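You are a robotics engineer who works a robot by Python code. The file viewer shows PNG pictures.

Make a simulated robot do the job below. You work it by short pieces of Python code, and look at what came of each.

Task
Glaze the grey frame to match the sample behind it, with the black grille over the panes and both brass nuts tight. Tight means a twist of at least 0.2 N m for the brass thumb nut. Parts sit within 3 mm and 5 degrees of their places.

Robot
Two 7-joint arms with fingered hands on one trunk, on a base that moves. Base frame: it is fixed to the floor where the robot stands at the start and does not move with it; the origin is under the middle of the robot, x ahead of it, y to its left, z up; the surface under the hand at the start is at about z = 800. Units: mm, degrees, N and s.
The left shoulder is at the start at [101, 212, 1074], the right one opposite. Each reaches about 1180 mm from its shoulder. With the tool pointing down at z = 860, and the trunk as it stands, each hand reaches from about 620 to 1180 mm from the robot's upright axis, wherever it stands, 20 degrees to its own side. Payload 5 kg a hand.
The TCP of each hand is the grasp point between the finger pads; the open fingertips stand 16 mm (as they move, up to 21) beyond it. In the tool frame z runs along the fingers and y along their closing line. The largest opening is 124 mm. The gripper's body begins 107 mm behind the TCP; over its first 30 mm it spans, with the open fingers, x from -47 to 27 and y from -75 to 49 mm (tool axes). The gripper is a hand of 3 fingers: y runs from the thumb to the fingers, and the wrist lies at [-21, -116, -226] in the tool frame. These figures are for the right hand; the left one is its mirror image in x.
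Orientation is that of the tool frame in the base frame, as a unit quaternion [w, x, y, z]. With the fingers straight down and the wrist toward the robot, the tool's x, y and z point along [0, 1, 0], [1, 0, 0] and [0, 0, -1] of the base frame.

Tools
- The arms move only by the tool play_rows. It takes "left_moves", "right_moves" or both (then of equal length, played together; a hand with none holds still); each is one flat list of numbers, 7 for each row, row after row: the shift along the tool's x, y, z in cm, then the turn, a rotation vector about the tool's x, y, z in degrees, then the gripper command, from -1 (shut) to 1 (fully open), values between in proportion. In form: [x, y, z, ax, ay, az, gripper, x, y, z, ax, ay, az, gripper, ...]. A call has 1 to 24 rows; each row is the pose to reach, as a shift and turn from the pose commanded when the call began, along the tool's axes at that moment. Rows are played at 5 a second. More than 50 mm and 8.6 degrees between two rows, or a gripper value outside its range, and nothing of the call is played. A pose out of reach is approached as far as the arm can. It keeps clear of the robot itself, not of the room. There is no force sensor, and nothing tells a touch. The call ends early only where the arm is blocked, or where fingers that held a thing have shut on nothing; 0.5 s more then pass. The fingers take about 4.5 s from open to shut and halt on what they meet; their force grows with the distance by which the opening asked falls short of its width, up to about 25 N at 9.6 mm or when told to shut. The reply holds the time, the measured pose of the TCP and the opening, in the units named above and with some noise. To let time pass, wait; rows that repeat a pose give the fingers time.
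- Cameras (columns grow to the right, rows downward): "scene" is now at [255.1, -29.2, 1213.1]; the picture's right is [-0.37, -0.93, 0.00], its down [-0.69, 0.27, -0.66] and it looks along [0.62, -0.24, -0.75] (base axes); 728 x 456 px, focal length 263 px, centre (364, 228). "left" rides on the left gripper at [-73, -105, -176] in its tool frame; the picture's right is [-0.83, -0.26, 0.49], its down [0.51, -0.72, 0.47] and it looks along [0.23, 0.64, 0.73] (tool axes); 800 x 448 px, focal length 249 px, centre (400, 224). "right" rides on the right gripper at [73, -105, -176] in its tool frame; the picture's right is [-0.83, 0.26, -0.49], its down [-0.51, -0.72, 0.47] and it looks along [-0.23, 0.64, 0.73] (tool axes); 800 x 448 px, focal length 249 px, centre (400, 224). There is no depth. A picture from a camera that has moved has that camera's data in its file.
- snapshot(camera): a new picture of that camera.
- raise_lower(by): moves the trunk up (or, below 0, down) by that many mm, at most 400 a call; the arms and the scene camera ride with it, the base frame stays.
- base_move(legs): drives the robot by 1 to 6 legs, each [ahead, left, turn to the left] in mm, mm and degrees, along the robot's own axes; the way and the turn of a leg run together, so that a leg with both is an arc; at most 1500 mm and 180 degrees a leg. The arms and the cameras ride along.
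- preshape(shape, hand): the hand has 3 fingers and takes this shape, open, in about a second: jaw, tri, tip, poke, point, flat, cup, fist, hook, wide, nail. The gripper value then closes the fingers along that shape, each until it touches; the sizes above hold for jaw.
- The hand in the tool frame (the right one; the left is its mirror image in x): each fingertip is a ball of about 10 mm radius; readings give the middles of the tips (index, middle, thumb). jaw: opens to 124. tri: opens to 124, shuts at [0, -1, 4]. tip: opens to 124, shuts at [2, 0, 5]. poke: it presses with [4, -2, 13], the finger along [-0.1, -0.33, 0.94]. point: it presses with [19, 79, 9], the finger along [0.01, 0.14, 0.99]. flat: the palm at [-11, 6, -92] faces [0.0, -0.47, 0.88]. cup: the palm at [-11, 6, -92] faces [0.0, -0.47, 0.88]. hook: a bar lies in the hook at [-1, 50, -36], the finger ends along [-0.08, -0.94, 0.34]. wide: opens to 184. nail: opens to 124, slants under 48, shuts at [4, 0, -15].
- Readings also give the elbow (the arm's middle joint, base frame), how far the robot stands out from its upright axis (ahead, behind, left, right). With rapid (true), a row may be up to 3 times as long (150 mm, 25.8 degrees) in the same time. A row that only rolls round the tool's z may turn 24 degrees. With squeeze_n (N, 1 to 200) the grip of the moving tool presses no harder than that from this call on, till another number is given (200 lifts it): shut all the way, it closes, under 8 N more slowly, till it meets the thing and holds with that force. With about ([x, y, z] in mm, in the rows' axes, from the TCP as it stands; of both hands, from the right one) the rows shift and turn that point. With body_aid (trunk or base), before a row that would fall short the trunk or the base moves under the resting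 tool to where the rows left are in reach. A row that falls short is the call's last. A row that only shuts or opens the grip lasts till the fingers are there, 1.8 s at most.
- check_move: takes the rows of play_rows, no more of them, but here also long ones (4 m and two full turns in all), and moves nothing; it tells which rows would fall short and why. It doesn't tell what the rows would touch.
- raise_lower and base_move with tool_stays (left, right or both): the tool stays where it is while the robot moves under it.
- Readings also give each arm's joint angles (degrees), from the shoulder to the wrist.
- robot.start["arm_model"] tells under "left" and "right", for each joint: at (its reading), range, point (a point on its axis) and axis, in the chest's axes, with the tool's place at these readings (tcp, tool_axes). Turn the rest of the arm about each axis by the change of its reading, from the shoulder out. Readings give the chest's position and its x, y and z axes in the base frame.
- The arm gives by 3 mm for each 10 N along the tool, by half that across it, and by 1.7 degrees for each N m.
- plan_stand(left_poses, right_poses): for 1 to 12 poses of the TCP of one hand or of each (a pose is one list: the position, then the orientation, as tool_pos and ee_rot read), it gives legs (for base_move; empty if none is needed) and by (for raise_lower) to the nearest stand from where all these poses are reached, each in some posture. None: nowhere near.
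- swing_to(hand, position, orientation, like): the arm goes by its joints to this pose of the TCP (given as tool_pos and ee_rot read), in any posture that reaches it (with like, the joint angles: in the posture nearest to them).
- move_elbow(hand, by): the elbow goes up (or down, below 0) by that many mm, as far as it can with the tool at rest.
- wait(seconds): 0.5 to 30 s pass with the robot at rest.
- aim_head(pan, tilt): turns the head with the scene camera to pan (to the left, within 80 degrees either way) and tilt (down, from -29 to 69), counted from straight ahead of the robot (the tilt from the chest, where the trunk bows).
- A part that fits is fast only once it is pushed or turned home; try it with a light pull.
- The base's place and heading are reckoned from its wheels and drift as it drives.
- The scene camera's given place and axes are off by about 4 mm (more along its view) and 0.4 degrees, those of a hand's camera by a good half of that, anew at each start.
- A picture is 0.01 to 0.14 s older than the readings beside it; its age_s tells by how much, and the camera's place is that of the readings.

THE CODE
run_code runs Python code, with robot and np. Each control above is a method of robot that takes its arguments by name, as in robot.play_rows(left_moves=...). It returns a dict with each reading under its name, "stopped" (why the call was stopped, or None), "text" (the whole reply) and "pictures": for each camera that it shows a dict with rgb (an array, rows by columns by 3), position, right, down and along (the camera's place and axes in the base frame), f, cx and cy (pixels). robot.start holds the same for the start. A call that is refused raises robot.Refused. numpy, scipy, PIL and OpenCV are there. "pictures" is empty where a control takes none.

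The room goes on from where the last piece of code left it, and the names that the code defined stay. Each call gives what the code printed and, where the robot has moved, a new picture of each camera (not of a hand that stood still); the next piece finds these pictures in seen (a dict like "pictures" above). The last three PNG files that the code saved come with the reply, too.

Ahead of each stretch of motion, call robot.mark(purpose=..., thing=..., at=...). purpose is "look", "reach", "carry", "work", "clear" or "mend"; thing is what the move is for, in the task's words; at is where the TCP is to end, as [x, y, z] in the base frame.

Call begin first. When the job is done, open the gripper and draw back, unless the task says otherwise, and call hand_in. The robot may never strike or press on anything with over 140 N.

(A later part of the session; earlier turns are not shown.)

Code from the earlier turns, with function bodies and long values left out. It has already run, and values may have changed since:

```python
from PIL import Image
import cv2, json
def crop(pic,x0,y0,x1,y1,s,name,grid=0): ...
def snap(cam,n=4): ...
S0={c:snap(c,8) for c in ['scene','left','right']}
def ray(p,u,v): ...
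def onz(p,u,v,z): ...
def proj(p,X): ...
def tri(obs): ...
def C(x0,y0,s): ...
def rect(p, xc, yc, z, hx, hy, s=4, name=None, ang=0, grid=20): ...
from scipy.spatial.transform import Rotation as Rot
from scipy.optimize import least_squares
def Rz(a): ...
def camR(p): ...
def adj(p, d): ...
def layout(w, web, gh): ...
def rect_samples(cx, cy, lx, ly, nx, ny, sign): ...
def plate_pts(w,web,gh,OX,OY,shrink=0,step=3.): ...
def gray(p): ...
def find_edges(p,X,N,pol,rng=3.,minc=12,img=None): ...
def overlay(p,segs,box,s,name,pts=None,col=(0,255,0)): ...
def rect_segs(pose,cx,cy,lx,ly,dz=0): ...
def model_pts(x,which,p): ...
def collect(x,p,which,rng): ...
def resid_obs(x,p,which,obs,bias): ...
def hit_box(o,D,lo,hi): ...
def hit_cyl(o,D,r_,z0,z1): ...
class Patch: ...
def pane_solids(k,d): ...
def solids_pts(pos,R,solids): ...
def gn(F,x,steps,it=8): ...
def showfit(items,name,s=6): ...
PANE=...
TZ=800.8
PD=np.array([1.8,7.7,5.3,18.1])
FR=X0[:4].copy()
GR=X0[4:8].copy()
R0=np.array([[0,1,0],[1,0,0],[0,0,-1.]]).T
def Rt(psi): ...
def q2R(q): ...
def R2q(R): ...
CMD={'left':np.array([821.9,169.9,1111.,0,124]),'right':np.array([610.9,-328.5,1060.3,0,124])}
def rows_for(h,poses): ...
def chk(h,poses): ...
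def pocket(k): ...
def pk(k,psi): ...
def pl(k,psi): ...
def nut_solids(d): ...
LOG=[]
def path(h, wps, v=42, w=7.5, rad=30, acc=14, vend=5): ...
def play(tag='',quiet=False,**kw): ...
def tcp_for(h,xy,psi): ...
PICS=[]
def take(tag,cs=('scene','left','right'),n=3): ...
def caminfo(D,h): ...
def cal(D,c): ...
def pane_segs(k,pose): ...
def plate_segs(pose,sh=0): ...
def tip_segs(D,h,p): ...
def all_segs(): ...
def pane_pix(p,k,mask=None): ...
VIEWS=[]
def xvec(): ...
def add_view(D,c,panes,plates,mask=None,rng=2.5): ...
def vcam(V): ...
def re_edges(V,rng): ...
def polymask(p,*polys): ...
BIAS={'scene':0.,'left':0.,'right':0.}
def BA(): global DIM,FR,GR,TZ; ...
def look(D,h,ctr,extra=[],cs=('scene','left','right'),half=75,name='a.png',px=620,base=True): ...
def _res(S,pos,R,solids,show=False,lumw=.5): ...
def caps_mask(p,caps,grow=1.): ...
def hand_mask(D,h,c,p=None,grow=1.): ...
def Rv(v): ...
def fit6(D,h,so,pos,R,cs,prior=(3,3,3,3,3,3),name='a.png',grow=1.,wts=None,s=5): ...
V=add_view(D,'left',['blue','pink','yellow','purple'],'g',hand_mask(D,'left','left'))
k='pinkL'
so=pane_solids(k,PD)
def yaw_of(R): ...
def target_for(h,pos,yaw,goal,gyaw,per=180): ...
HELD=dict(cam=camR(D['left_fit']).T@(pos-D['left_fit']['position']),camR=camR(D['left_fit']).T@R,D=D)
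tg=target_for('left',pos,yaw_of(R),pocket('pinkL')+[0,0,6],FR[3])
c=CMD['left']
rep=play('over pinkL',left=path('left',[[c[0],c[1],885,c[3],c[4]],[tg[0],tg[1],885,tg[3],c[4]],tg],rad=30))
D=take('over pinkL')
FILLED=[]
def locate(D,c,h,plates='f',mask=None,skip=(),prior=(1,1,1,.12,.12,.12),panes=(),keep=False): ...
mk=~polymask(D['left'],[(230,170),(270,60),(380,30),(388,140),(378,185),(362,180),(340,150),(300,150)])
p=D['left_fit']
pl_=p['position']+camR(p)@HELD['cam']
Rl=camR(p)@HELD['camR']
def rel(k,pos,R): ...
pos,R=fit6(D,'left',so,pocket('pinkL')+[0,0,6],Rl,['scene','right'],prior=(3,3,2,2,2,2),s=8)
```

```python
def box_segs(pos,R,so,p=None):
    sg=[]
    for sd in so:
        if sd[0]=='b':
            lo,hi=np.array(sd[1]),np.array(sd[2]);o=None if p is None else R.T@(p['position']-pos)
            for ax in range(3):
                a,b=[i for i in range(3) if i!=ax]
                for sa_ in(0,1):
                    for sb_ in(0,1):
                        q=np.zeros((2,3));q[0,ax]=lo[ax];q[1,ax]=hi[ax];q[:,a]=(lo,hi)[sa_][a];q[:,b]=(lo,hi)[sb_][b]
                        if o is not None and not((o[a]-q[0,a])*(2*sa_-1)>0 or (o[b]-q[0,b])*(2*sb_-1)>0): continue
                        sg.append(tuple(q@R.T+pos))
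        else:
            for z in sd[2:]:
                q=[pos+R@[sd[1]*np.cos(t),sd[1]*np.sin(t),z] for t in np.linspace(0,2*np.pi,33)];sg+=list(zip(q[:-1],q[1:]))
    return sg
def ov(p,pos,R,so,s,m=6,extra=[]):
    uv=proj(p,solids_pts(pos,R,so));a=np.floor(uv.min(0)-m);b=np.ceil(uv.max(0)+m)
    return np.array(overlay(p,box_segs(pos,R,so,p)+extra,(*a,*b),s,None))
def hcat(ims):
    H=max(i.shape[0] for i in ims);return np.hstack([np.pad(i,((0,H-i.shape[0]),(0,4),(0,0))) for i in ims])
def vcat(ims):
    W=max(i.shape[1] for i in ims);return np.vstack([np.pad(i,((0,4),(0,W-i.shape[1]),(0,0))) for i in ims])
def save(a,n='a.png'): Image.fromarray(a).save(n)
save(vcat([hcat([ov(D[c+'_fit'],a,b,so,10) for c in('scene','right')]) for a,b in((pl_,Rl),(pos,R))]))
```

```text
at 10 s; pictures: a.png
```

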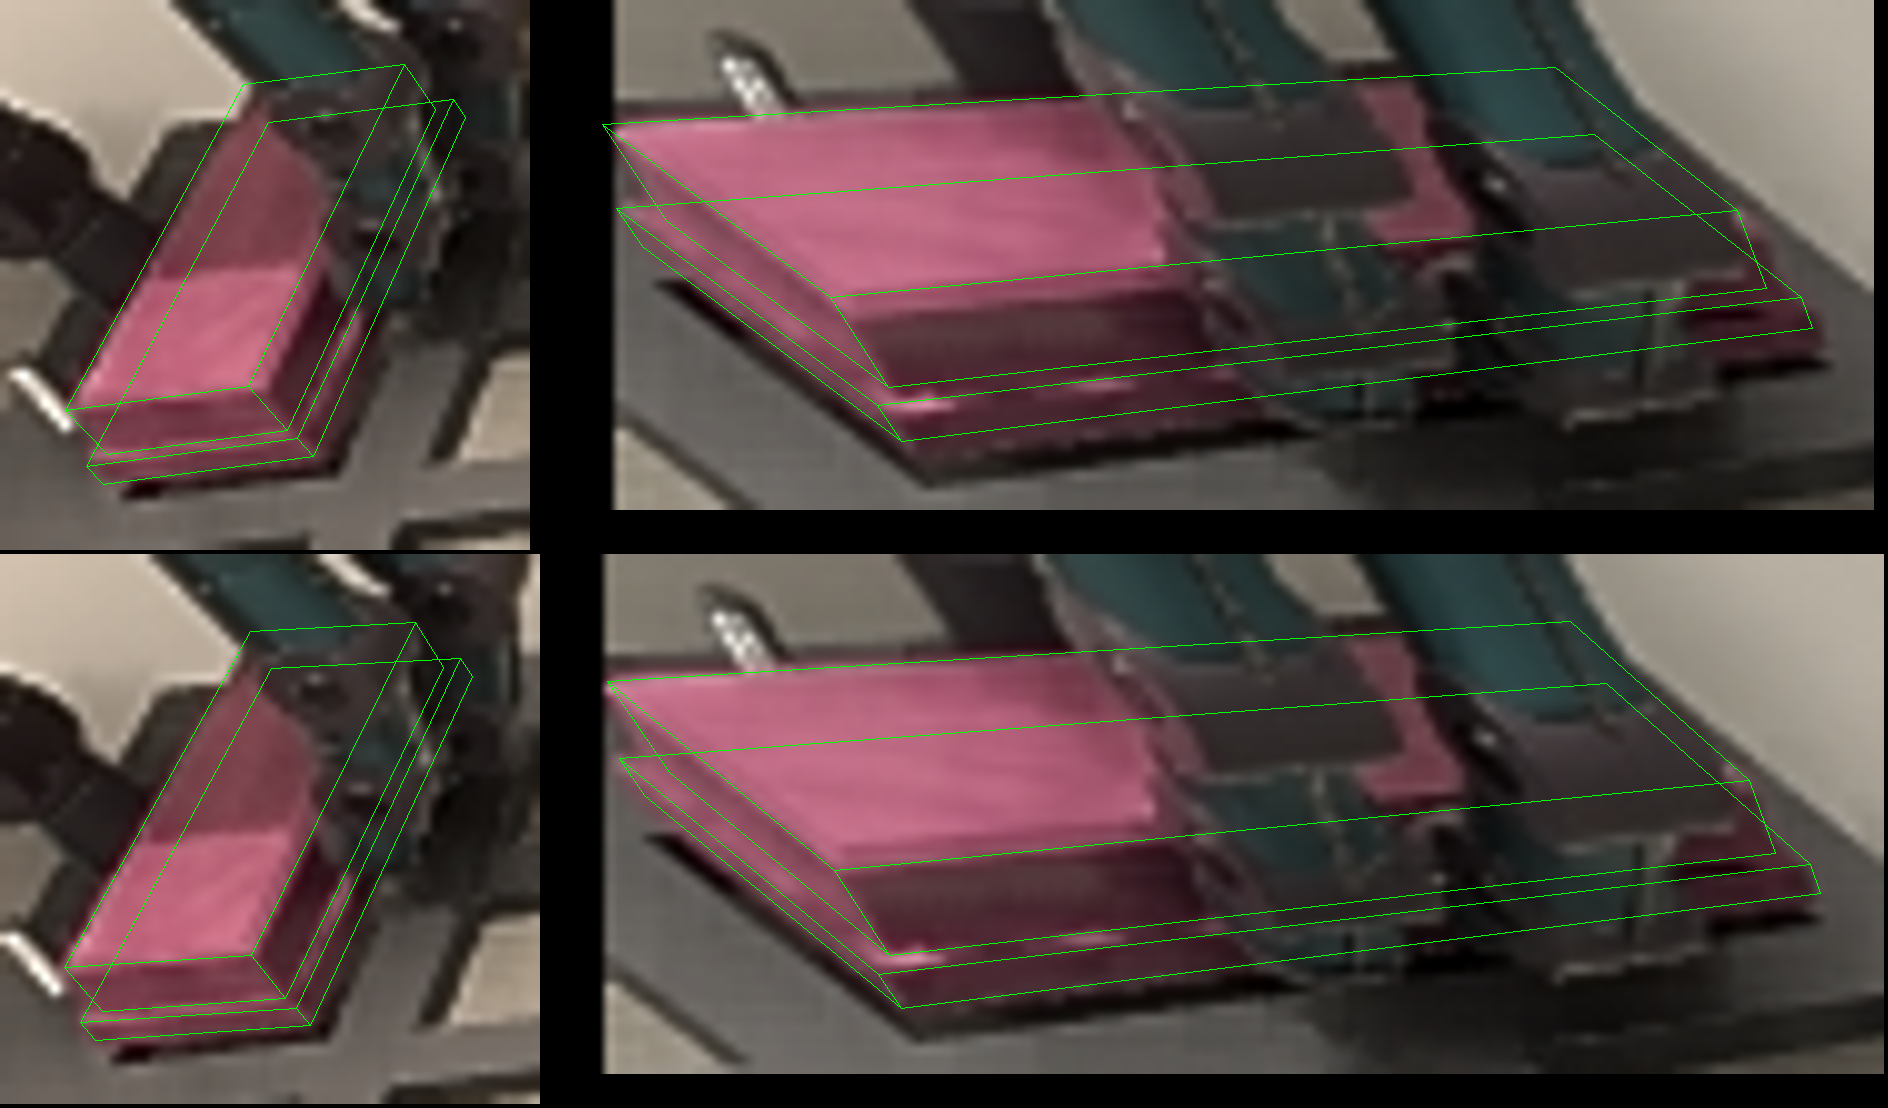

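```python
for pr in((1.5,1.5,.6,1,.3,.3),(3,3,3,1,.2,.2)):
    pos,R=fit6(D,'left',so,pocket('pinkL')+[0,0,5.3],Rz(FR[3]),['scene','right'],prior=pr,s=8,grow=-2)
    print(rel('pinkL',pos,R))
save(hcat([ov(D[c+'_fit'],pos,R,so,10) for c in('scene','right')]))
```

```text
fit6 ['scene', 'right'] [ 0.21  0.08  0.19  2.01 -0.47 -0.16] 6.97
(array([0.19, 0.12, 5.49]), array([ 2.06, -0.09, -0.16]))
fit6 ['scene', 'right'] [ 0.48  0.57 -0.33  2.24 -0.27 -0.04] 6.98
(array([0.37, 0.65, 4.97]), array([ 2.25,  0.16, -0.04]))
at 10 s; pictures: a.png
```

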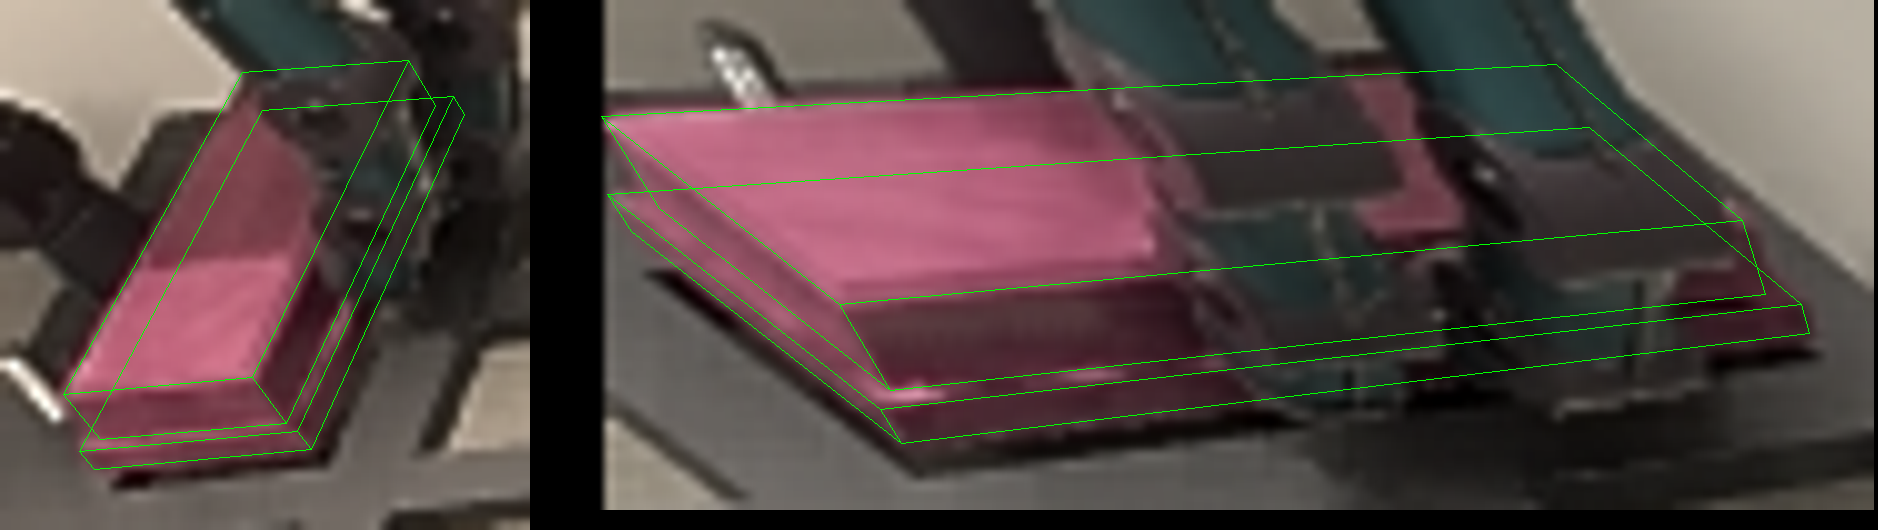

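```python
c=CMD['left'].copy();t1=c.copy();t1[:3]+=Rz(FR[3])@[-.3,-.4,-3];t2=t1.copy();t2[2]=833.3;t3=t1.copy();t3[2]=830.8
rep=play('in pinkL',left=[t1,t2,t3])
D=take('in pinkL');caminfo(D,'left')
locate(D,'scene','left','fg',skip=['pinkL']);locate(D,'right','left','fg',skip=['pinkL'])
pos,R=fit6(D,'left',so[1:],pocket('pinkL')+[0,0,-2.5],Rz(FR[3]),['scene','right'],prior=(1,1,3,1,.5,.3),s=8,grow=-2,name='b.png')
print(rel('pinkL',pos,R))
save(hcat([ov(D[c+'_fit'],pocket('pinkL')+[0,0,-3],Rz(FR[3]),so[1:],10,m=10,extra=plate_segs(FR)) for c in('scene','right')]))
```

```text
3 in pinkL left t 10.7 cmd [ 820.14  230.32  830.8  -100.35   24.  ] err [0.36 0.28 4.3 ] [-0.01 -0.11  0.13] w 30.7 [[-9.1, 23.4, 5.2], [14.6, 25.0, 5.0], [0.6, -26.4, 2.5]] [100.0, 37.5, -43.7, 75.6, 96.9, -98.4, -66.7]
in pinkL left cam in cmd [ -72.66 -105.95 -180.1 ] [ 0.04  0.09 -0.07] in read [ -72.36 -105.82 -175.93] [ 0.03 -0.03  0.07]
locate scene [-0.13  0.06  0.13  0.01  0.01 -0.01] 1992 0.09 []
locate right [-0.08  0.07 -0.04  0.    0.01 -0.02] 1855 0.06 []
fit6 ['scene', 'right'] [-0.37  0.67  2.22  2.91 -0.15  0.14] 6.33
(array([-0.49,  0.59, -0.28]), array([2.89, 0.4 , 0.14]))
at 11 s; pictures: scene, left, b.png, a.png
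```

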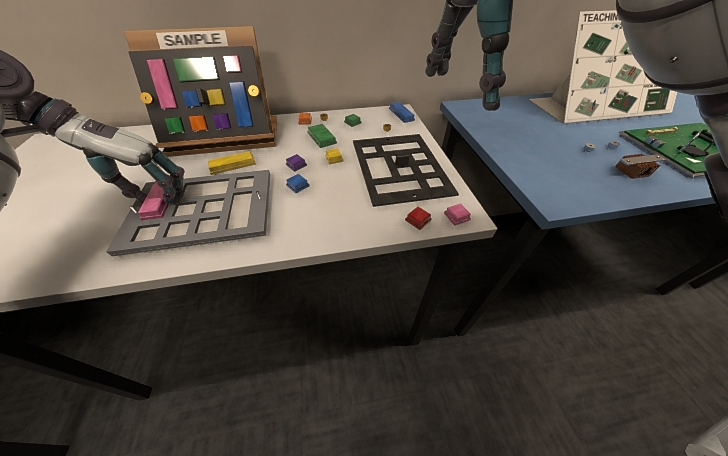

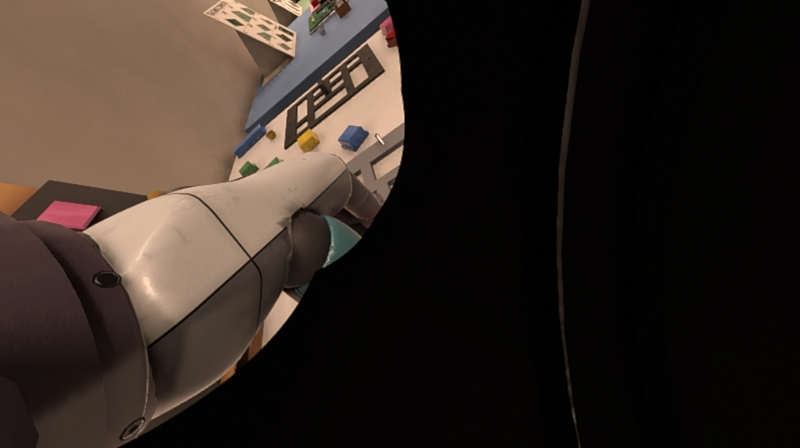

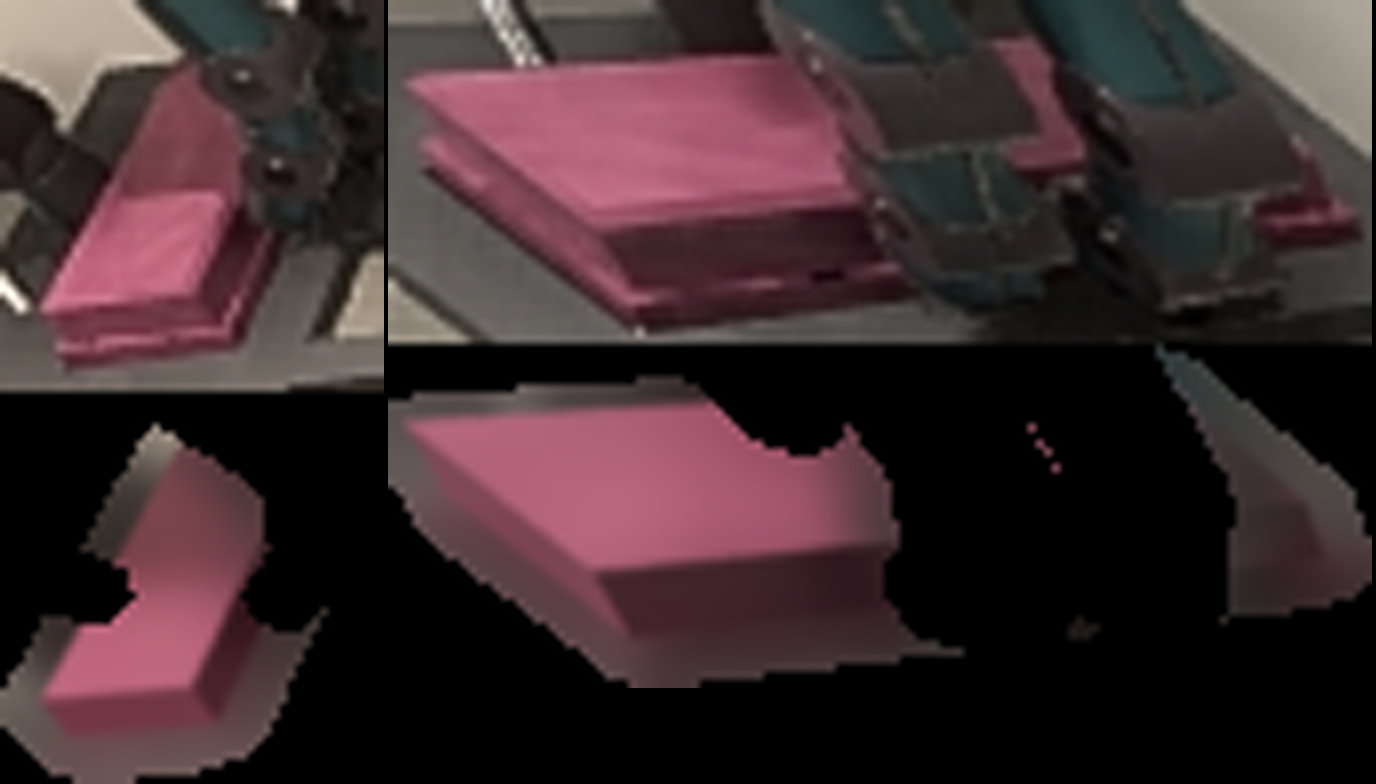

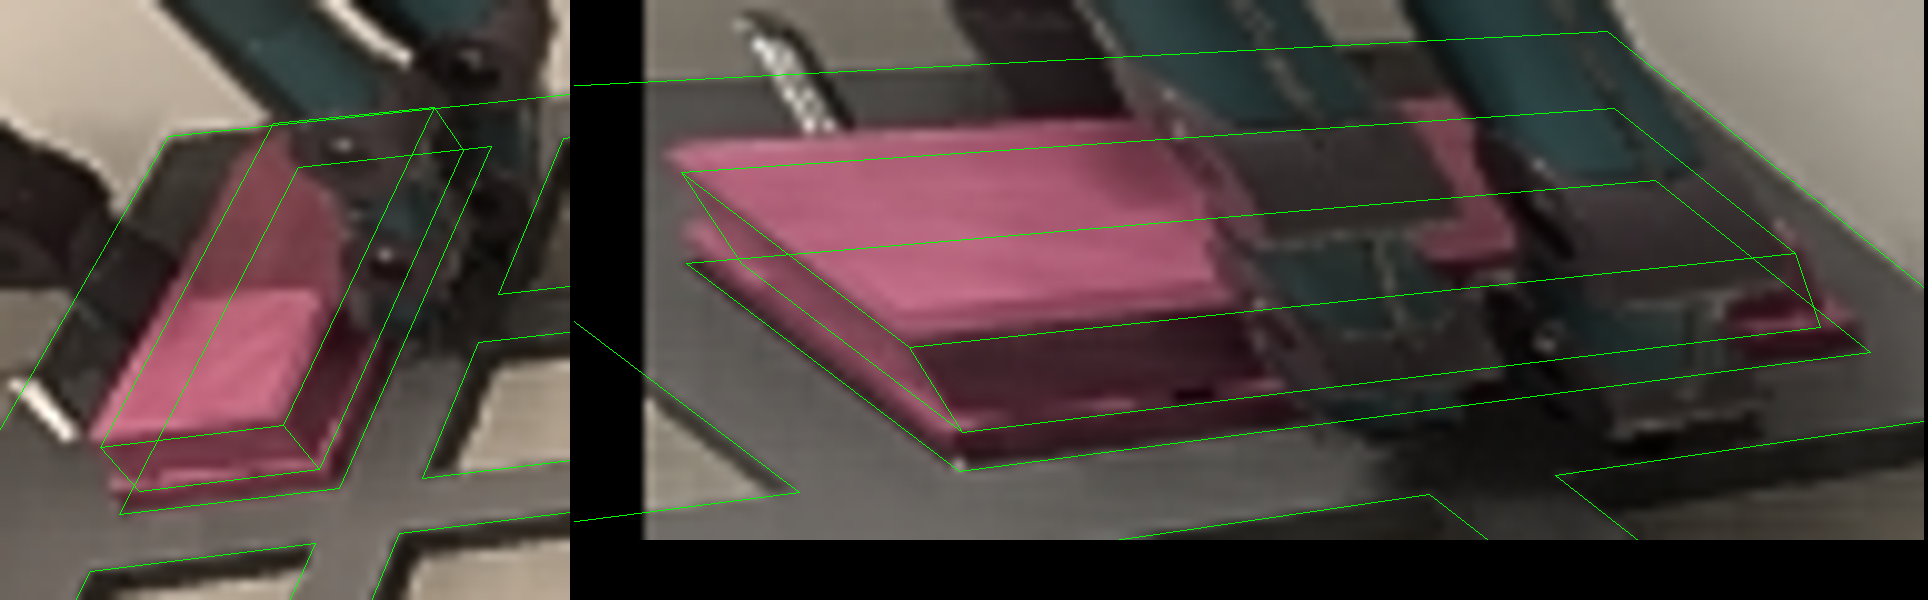

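```python
D1=D
D=take('in pinkL 2');caminfo(D,'left')
print([np.abs(D[c]['rgb'].astype(int)-D1[c]['rgb']).mean() for c in('scene','left','right')])
locate(D,'scene','left','fg',skip=['pinkL']);locate(D,'right','left','fg',skip=['pinkL'])
locate(D,'left','left','fg',mask=mk,panes=['blue','yellow','blueL'])
print(D['left_fit']['position']-PICS[-3]['left_fit']['position'])
pos,R=fit6(D,'left',so,pocket('pinkL')+[0,0,-1],Rz(FR[3]),['scene','right'],prior=(1,1,3,2,.5,.3),s=8,grow=-2,name=None)
print(rel('pinkL',pos,R))
save(vcat([hcat([ov(D[c+'_fit'],pos,R,so,10,m=10,extra=plate_segs(FR)) for c in('scene','right')]),hcat([np.array(overlay(D[c+'_fit'],[],b,10,None)) for c,b in(('scene',(120,175,190,225)),('right',(0,25,130,75)))])]))
print(robot.snapshot(camera='left').keys())
```

```text
in pinkL 2 left cam in cmd [ -72.66 -105.95 -180.1 ] [ 0.04  0.09 -0.07] in read [ -72.36 -105.82 -175.93] [ 0.03 -0.03  0.07]
[np.float64(0.48748875393612234), np.float64(3.048145461309524), np.float64(2.185073474702381)]
locate scene [-0.12  0.06  0.13  0.01  0.01 -0.01] 1992 0.09 []
locate right [-0.08  0.07 -0.04  0.    0.01 -0.02] 1855 0.06 []
locate left [ 0.55  0.14 -0.74 -0.04 -0.06 -0.14] 927 0.12 [-0.01  0.16  0.23  0.53 -0.15  0.03]
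[-0.76 -0.53 -4.93]
fit6 ['scene', 'right'] [-0.54  0.28  1.22  2.68 -0.4   0.08] 5.15
(array([-0.58,  0.17,  0.22]), array([2.71, 0.11, 0.08]))
dict_keys(['stopped', 'text', 'taken', 'pictures'])
at 11 s; pictures: none, as the robot has not moved
```

View /workdir/runs/start0/a.png

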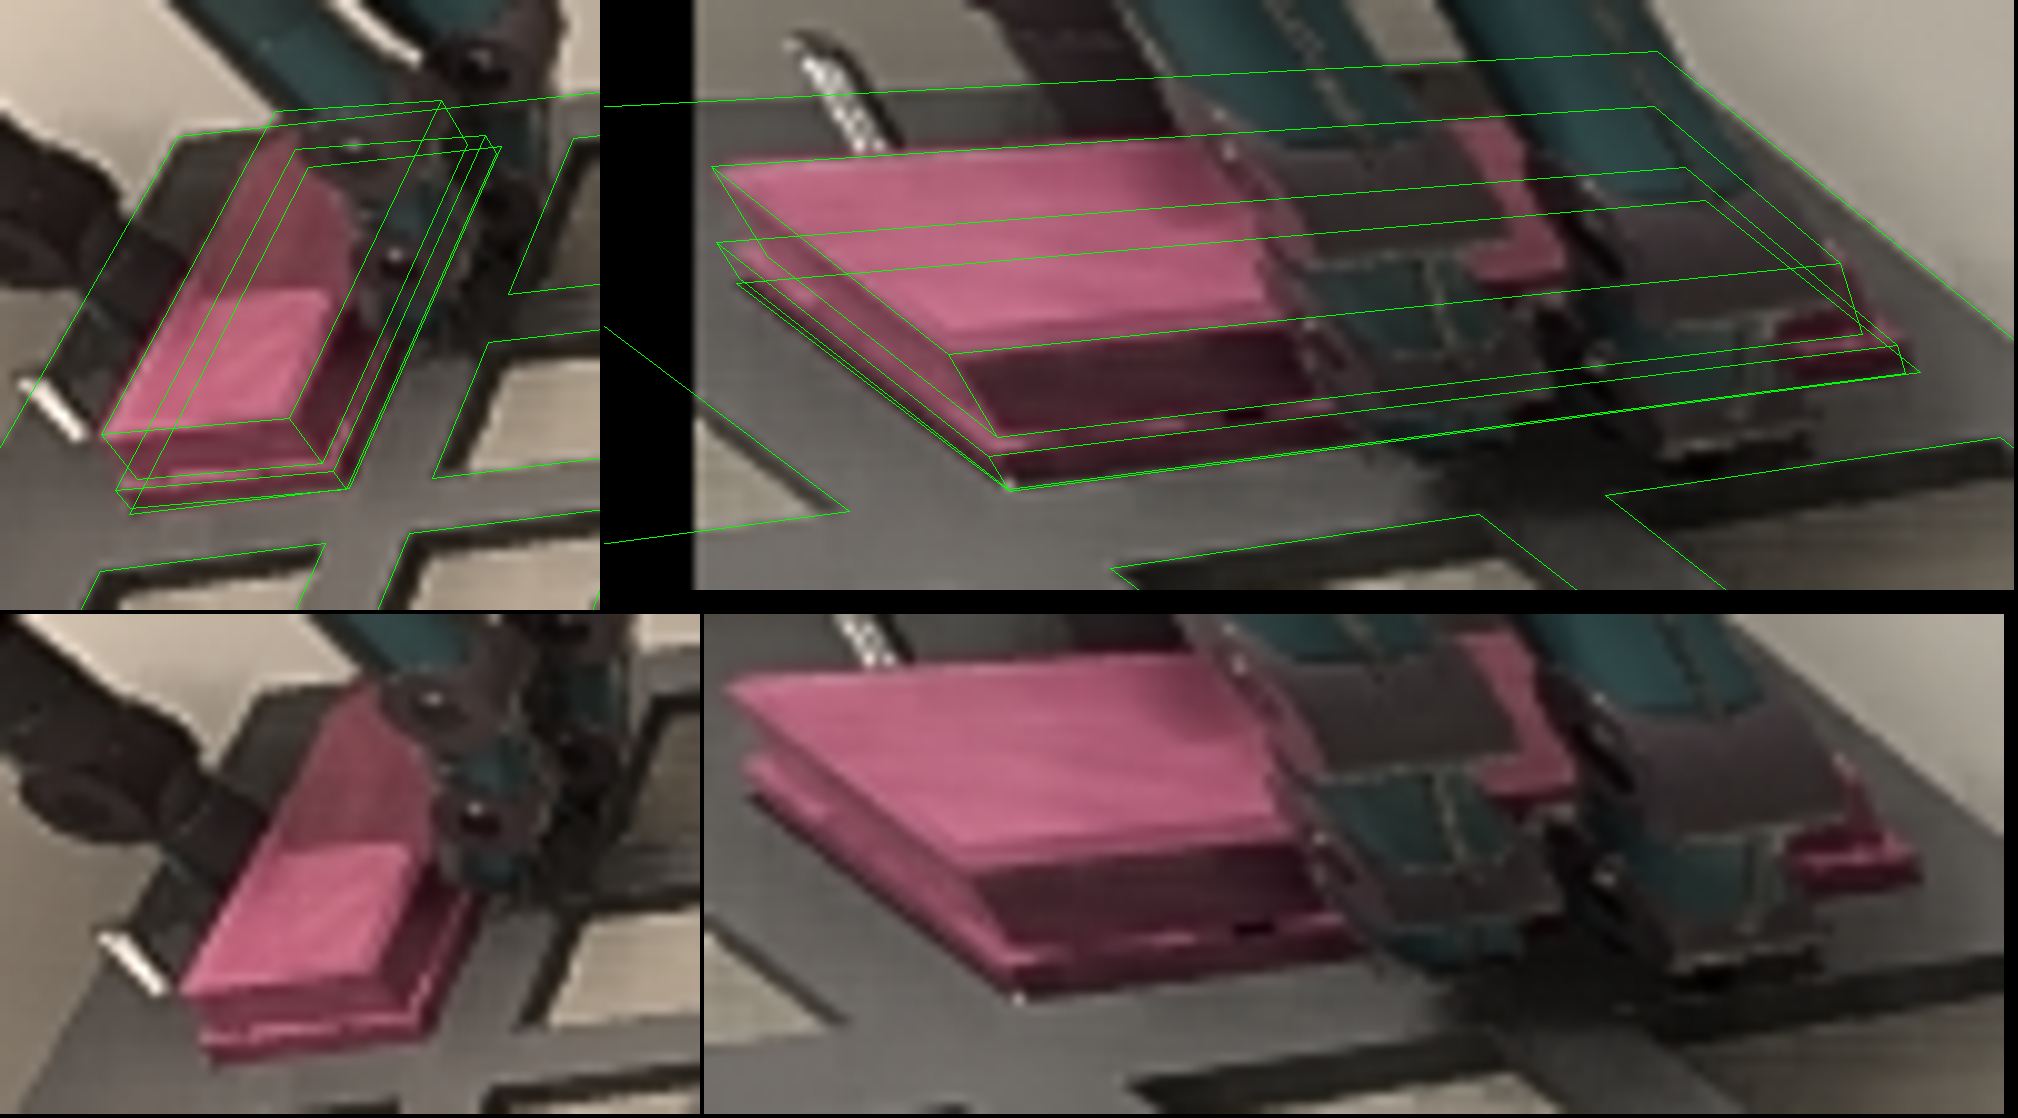

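```python
NS=[0]
def save(a,n=None):
    NS[0]+=1;im=Image.fromarray(a)
    if max(im.size)>1900: f=1900/max(im.size);im=im.resize((int(im.size[0]*f),int(im.size[1]*f)),Image.LANCZOS)
    im.save(n or 'v%d.png'%NS[0])
c=CMD['left'].copy();t1=c.copy();t1[2]+=2.5;t1[4]=30;t2=t1.copy();t2[4]=44
robot.mark(purpose='clear',thing='long pink pane',at=[float(v) for v in t2[:3]])
rep=play('release pinkL',left=[t1,t2])
D=take('rel pinkL');caminfo(D,'left')
locate(D,'scene','left','fg',skip=['pinkL']);locate(D,'right','left','fg',skip=['pinkL'])
save(vcat([hcat([ov(D[c+'_fit'],pocket('pinkL')+[0,0,-7],Rz(FR[3]),so[1:],9,m=10,extra=plate_segs(FR)) for c in('scene','right')]),hcat([np.array(overlay(D[c+'_fit'],[],b,9,None)) for c,b in(('scene',(120,175,190,225)),('right',(0,25,130,75)))])]))
```

```text
4 release pinkL left t 12.4 cmd [ 820.14  230.32  833.3  -100.35   44.  ] err [0.16 0.38 1.5 ] [-0.01 -0.11  0.13] w 45.1 [[-7.7, 32.4, 4.1], [15.3, 30.4, 4.1], [-0.7, -32.0, 2.8]] [100.0, 37.4, -43.8, 75.6, 96.9, -98.5, -66.7]
rel pinkL left cam in cmd [ -73.08 -105.47 -175.8 ] [ 0.07  0.01 -0.16] in read [ -72.57 -105.27 -174.43] [ 0.06 -0.1  -0.02]
locate scene [-0.14  0.04  0.06  0.02  0.01 -0.01] 1971 0.09 []
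locate right [-0.07  0.01 -0.11 -0.01  0.01 -0.02] 1844 0.06 []
at 12 s; pictures: scene, left, v1.png
```

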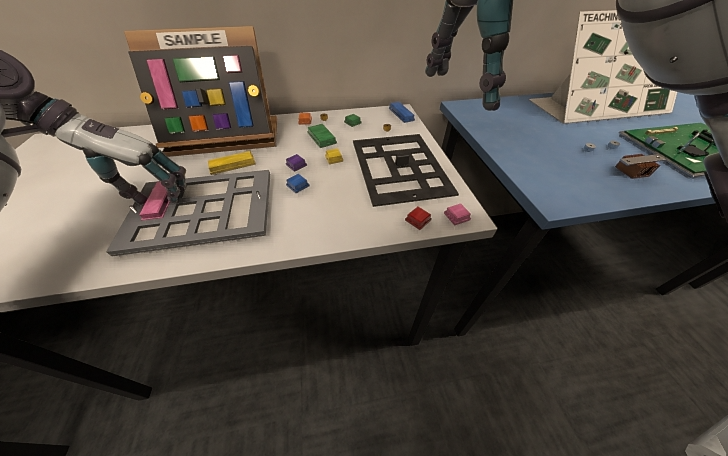

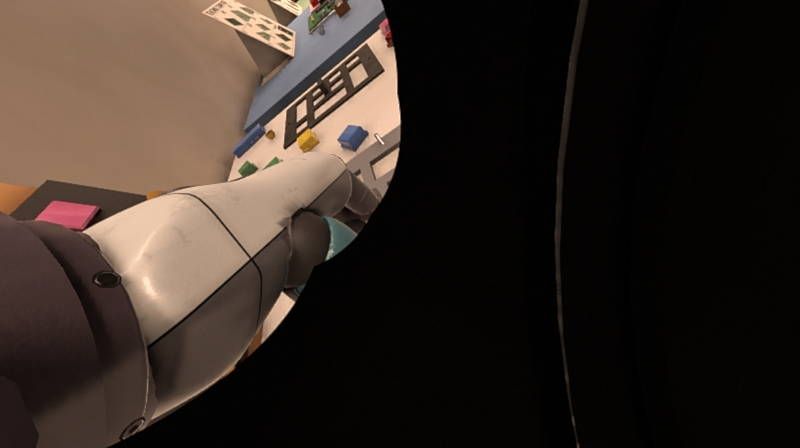

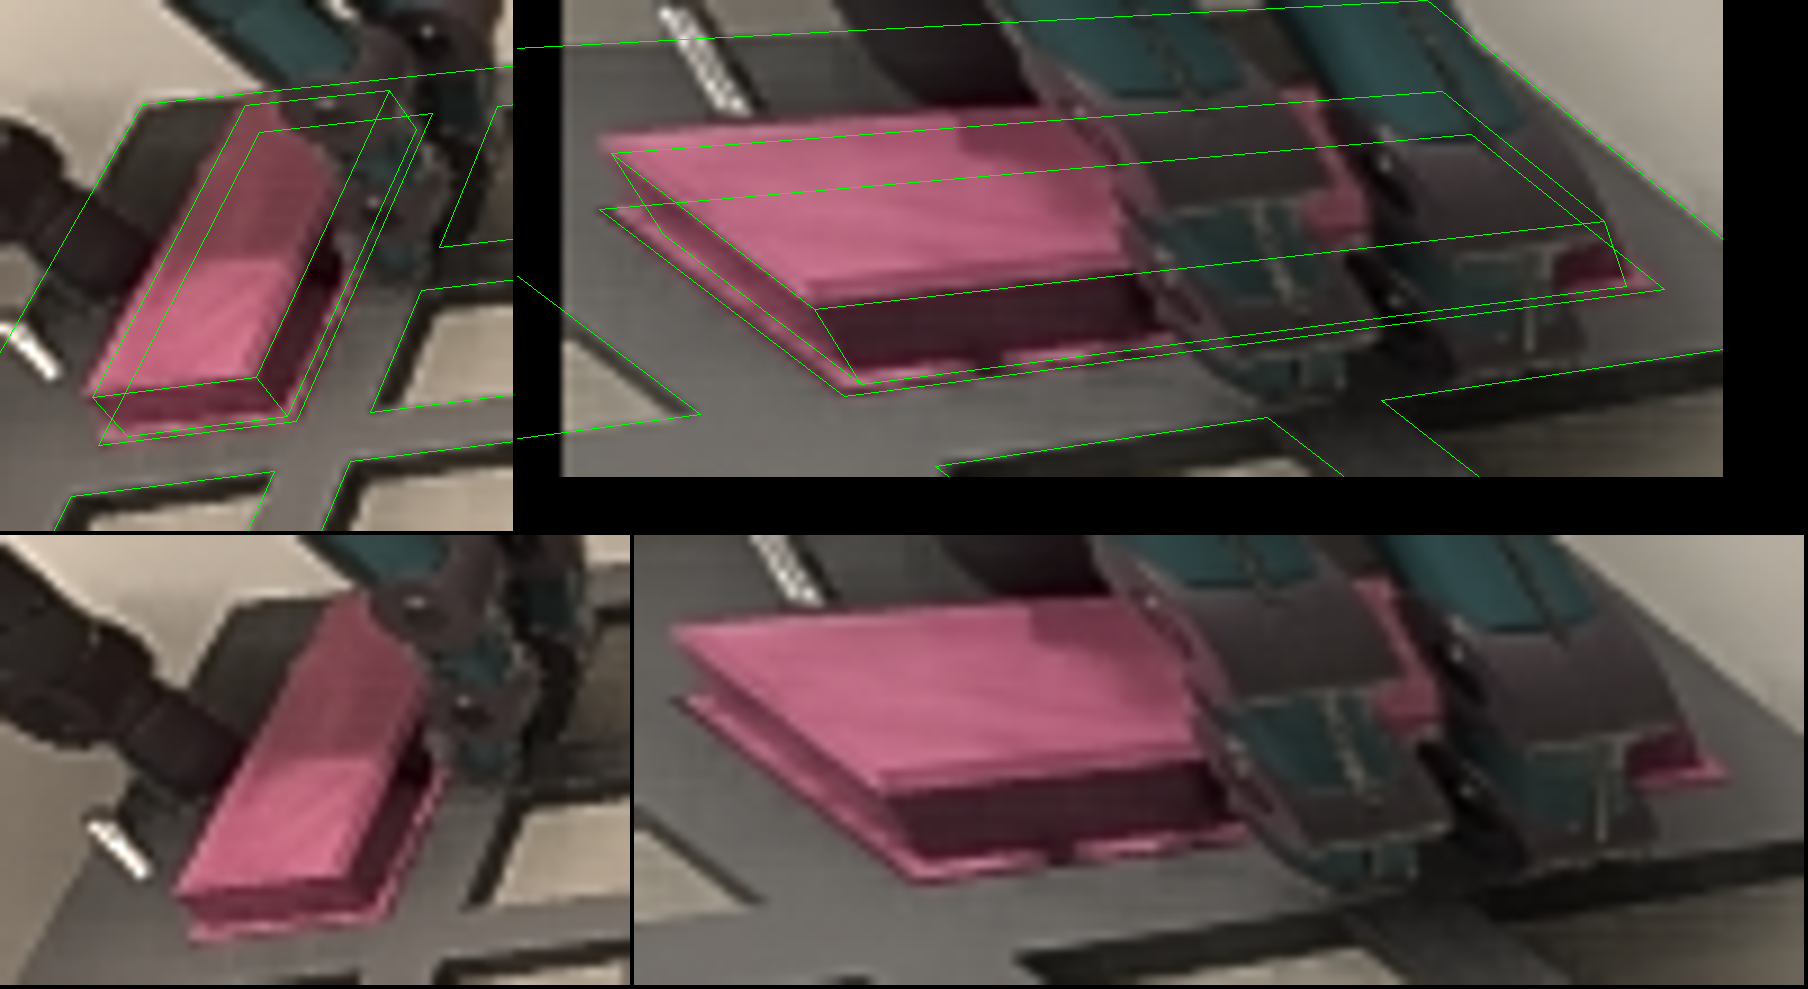

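```python
FILLED.append('pinkL');PANE0={k:np.array(v) for k,v in PANE.items()}
MOUNT={h:(np.array([sx*73,-105,-176.]),R0.T@camR(S0[h])) for h,sx in(('left',-1),('right',1))}
print(MOUNT['left'][1]*100,MOUNT['right'][1]*100)
Mx=np.diag([-1,1,1.]);Ml=(MOUNT['left'][1]+Mx@MOUNT['right'][1]@Mx)/2
def tool_from_cam(V):
    h=V['c'];p=adj(V['D'][h],V['d']);R=camR(p)@MOUNT[h][1].T;return p['position']-R@MOUNT[h][0],R
def ball_segs(p,cs,r_=10):
    sg=[]
    for c in cs:
        v=c-p['position'];v/=np.linalg.norm(v);a=np.cross(v,[0,0,1]);a/=np.linalg.norm(a);b=np.cross(v,a)
        q=[c+r_*(a*np.cos(t)+b*np.sin(t)) for t in np.linspace(0,2*np.pi,41)];sg+=list(zip(q[:-1:2],q[1::2]))
    return sg
for V in VIEWS:
    if V['c']!='scene':
        t,R=tool_from_cam(V);c=V['D']['cmd'][V['c']];print(V['D']['tag'],V['c'],t-c[:3],np.degrees(Rot.from_matrix(R@Rt(c[3]).T).as_rotvec()))
V=VIEWS[3];t,R=tool_from_cam(V);tips=[t+R@np.array(q) for q in V['D']['rep']['left_fingertips']]
pa,pb=vcam(V),cal(V['D'],'scene')
save(hcat([np.array(overlay(pa,ball_segs(pa,tips),(355,205,425,275),12,None)),np.array(overlay(pb,ball_segs(pb,tips),(298,150,368,200),14,None))]))
```

```text
[[-83.09  50.62  23.08]
 [-26.11 -72.12  64.17]
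 [ 49.13  47.29  73.14]] [[-83.03 -50.64 -23.25]
 [ 26.15 -72.25  64.  ]
 [-49.21  47.06  73.23]]
start left [-0.42  0.35  0.69] [0.03 0.03 0.03]
start right [-0.02 -0.25 -0.55] [-0.02  0.01  0.  ]
hover pinkL left [-0.66 -0.61  1.32] [ 0.28 -0.02  0.08]
grasp pinkL left [0.2  1.02 1.34] [ 0.22 -0.04  0.32]
at 12 s; pictures: v2.png
```

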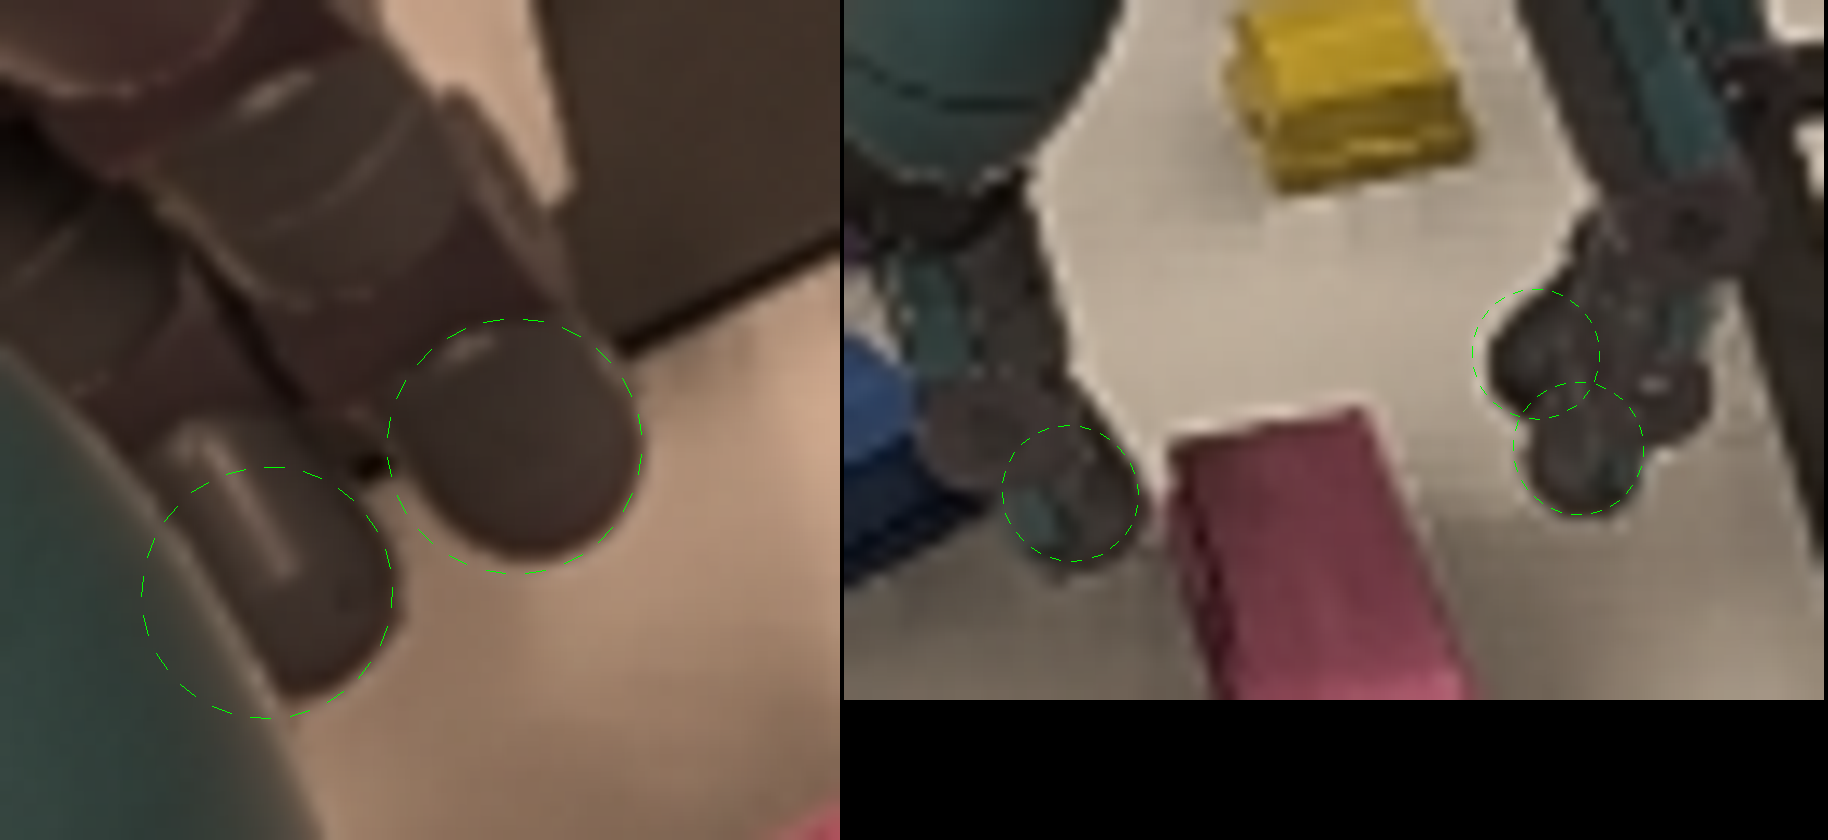

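```python
def all_segs():
    sg=plate_segs(FR)+plate_segs(GR,4)
    for k,v in PANE.items():
        if k not in FILLED: sg+=pane_segs(k,[v[0],v[1],TZ,v[2]])
    return sg
k='blue';psi=PANE[k][2];xy=tcp_for('right',PANE[k],psi);c=CMD['left']
pl_=path('left',[[c[0],c[1],885,c[3],44],[850,440,880,-50,44]],rad=28)
pr_=path('right',[[*xy,900,psi,52],[*xy,850,psi,52]],rad=50)
print(len(pl_),len(pr_),chk('left',pl_),chk('right',pr_))
robot.mark(purpose='reach',thing='small blue pane',at=[float(xy[0]),float(xy[1]),820.])
rep=play('hover blue',left=pl_,right=pr_);print(rep['left_elbow'],rep['right_elbow'])
D=take('hover blue');caminfo(D,'left');caminfo(D,'right')
```

```text
12 14 every row is in reach
left fingertips at the last pose, as now bent (base frame): [[865.0, 410.0, 877.0], [882.0, 425.0, 877.0], [829.0, 463.0, 878.0]] every row is in reach
right fingertips at the last pose, as now bent (base frame): [[846.0, -25.0, 847.0], [857.0, -48.0, 846.0], [718.0, -89.0, 849.0]]
STOPPED time_s: 13.2
left_tool_pos: [819.9, 230.0, 847.8]
left_ee_rot: [0.0, 0.996, -0.089, 0.001]
left_grip_width: 43.1
left_shape: jaw
left_fingertips: [[-7.9, 31.0, 5.5], [15.3, 32.0, 5.3], [-0.3, -34.1, 4.0]]
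left_joint angles: [101.0, 37.3, -43.6, 75.7, 97.2, -99.3, -65.8]
left_elbow: [467.5, 481.0, 926.7]
right_tool_pos: [616.5, -316.0, 1054.4]
right_ee_rot: [0.0, 0.703, 0.712, -0.001]
right_grip_width: 115.2
right_shape: jaw
right_fingertips: [[9.0, 68.9, 5.1], [-15.3, 70.2, 4.5], [0.7, -70.2, 3.0]]
right_joint angles: [101.7, 64.5, -28.7, 128.1, -106.6, 104.6, -132.5]
right_elbow: [317.4, -636.9, 1007.5]
left joints allow a turn about the tool's z of: [110.0, -230.0]
right joints allow a turn about the tool's z of: [70.0, -30.0]
trunk travel left (down, up): [-263.0, 301.0]
robot x, y, heading: [-0.6, 1.5, -0.1]
stands out: [919.0, 299.0, 577.0, 731.0]
chest position: [85.2, 0.1, 1085.5]
chest axes: [[0.8013, 0.0, -0.5983], [0.0, 1.0, -0.0001], [0.5983, 0.0, 0.8013]]
head pan, tilt: [-21.6, 48.3]
stopped in row 2 (left hand): the held thing left the tool; the commanded pose is now the measured one
5 hover blue left t 13.2 cmd [850. 440. 880. -50.  44.] err [ -30.1 -210.   -32.2] [  0.04  -0.11 -50.21] w 43.1 [[-7.9, 31.0, 5.5], [15.3, 32.0, 5.3], [-0.3, -34.1, 4.0]] [101.0, 37.3, -43.6, 75.7, 97.2, -99.3, -65.8]
5 hover blue right t 13.2 cmd [784.21 -61.09 850.    22.81  52.  ] err [-167.71 -254.91  204.4 ] [ -0.1    0.06 -22.08] w 115.2 [[9.0, 68.9, 5.1], [-15.3, 70.2, 4.5], [0.7, -70.2, 3.0]] [101.7, 64.5, -28.7, 128.1, -106.6, 104.6, -132.5]
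Traceback (most recent call last):
  File "code22", line 12, in <module>
    rep=play('hover blue',left=pl_,right=pr_);print(rep['left_elbow'],rep['right_elbow'])
  File "code9", line 32, in play
    if rep['stopped']: raise RuntimeError('stopped')
                       ^^^^^^^^^^^^^^^^^^^^^^^^^^^^^
RuntimeError: stopped
at 13 s; pictures: scene, right, left
```

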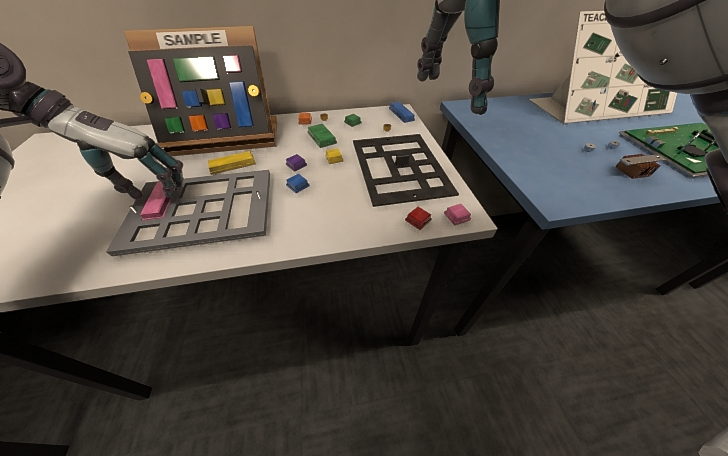

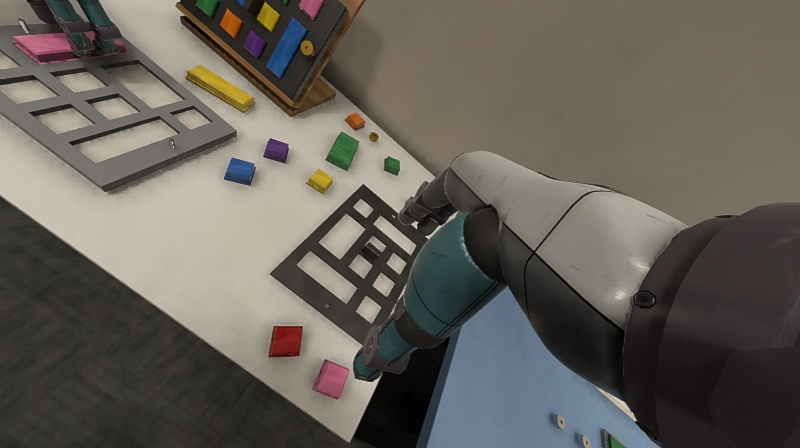

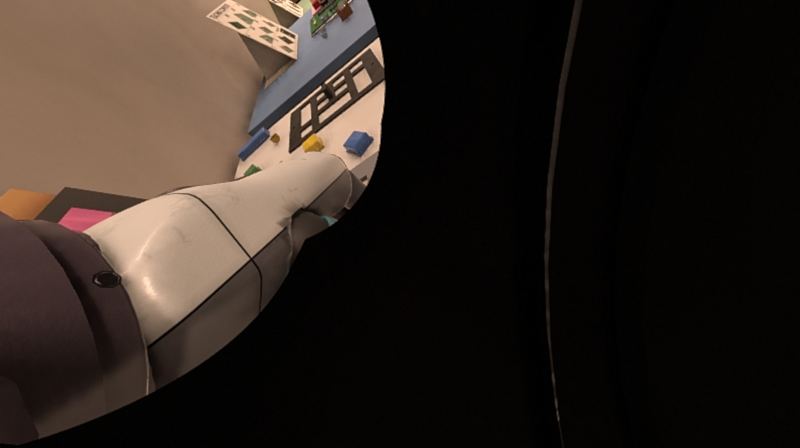

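```python
def psi_of(R): return np.degrees(np.arctan2(R[1,1],R[0,1]))
def resync(hs=('left','right')):
    rep=LOG[-1]['rep']
    for h in hs:
        p=robot.snapshot(camera=h)['pictures'][h];R=q2R(rep[h+'_ee_rot']);R2=camR(p)@MOUNT[h][1].T
        t=(np.array(rep[h+'_tool_pos'])+p['position']-R2@MOUNT[h][0])/2
        ps=(psi_of(R)+psi_of(R2))/2
        CMD[h]=np.r_[t,ps,rep[h+'_grip_width']];print(h,CMD[h],np.degrees(Rot.from_matrix(R2@Rt(ps).T).as_rotvec()))
resync()
c=CMD['left']
pl_=path('left',[[c[0],c[1],885,c[3],44],[850,440,880,-50,44]],rad=20)
pr_=path('right',[[*xy,900,psi,52],[*xy,850,psi,52]],rad=50)
rep=play('hover blue',left=pl_,right=pr_);print(rep['left_elbow'],rep['right_elbow'])
D=take('hover blue');caminfo(D,'left');caminfo(D,'right')
```

```text
left [ 819.35  229.82  848.   -100.18   43.1 ] [ 0.12 -0.05  0.03]
right [ 616.81 -316.96 1054.02    0.78  115.2 ] [-0.08 -0.03  0.05]
6 hover blue left t 16.2 cmd [850. 440. 880. -50.  44.] err [0.5 1.2 1.6] [ 0.15 -0.07 -0.01] w 43.1 [[-7.9, 31.0, 5.5], [15.3, 32.0, 5.3], [0.2, -32.8, 3.6]] [97.2, 53.1, -36.1, 76.8, 87.2, -83.5, -36.5]
6 hover blue right t 16.2 cmd [784.21 -61.09 850.    22.81  52.  ] err [ 2.59 -1.41 -2.3 ] [ 0.22  0.13 -0.13] w 50.6 [[7.7, 34.9, 4.6], [-16.8, 36.0, 4.7], [0.0, -36.6, 4.1]] [98.0, 35.9, -52.7, 109.1, -129.4, 84.8, -144.8]
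[380.8, 581.6, 951.3] [468.5, -470.1, 899.2]
hover blue left cam in cmd [ -73.6  -103.01 -178.2 ] [ 0.17  0.25 -0.08] in read [ -74.33 -102.61 -176.67] [ 0.1   0.1  -0.09]
hover blue right cam in cmd [  70.71 -103.93 -173.4 ] [-0.03  0.15  0.05] in read [  73.56 -106.02 -175.32] [-0.06 -0.1  -0.08]
at 16 s; pictures: scene, right, left
```

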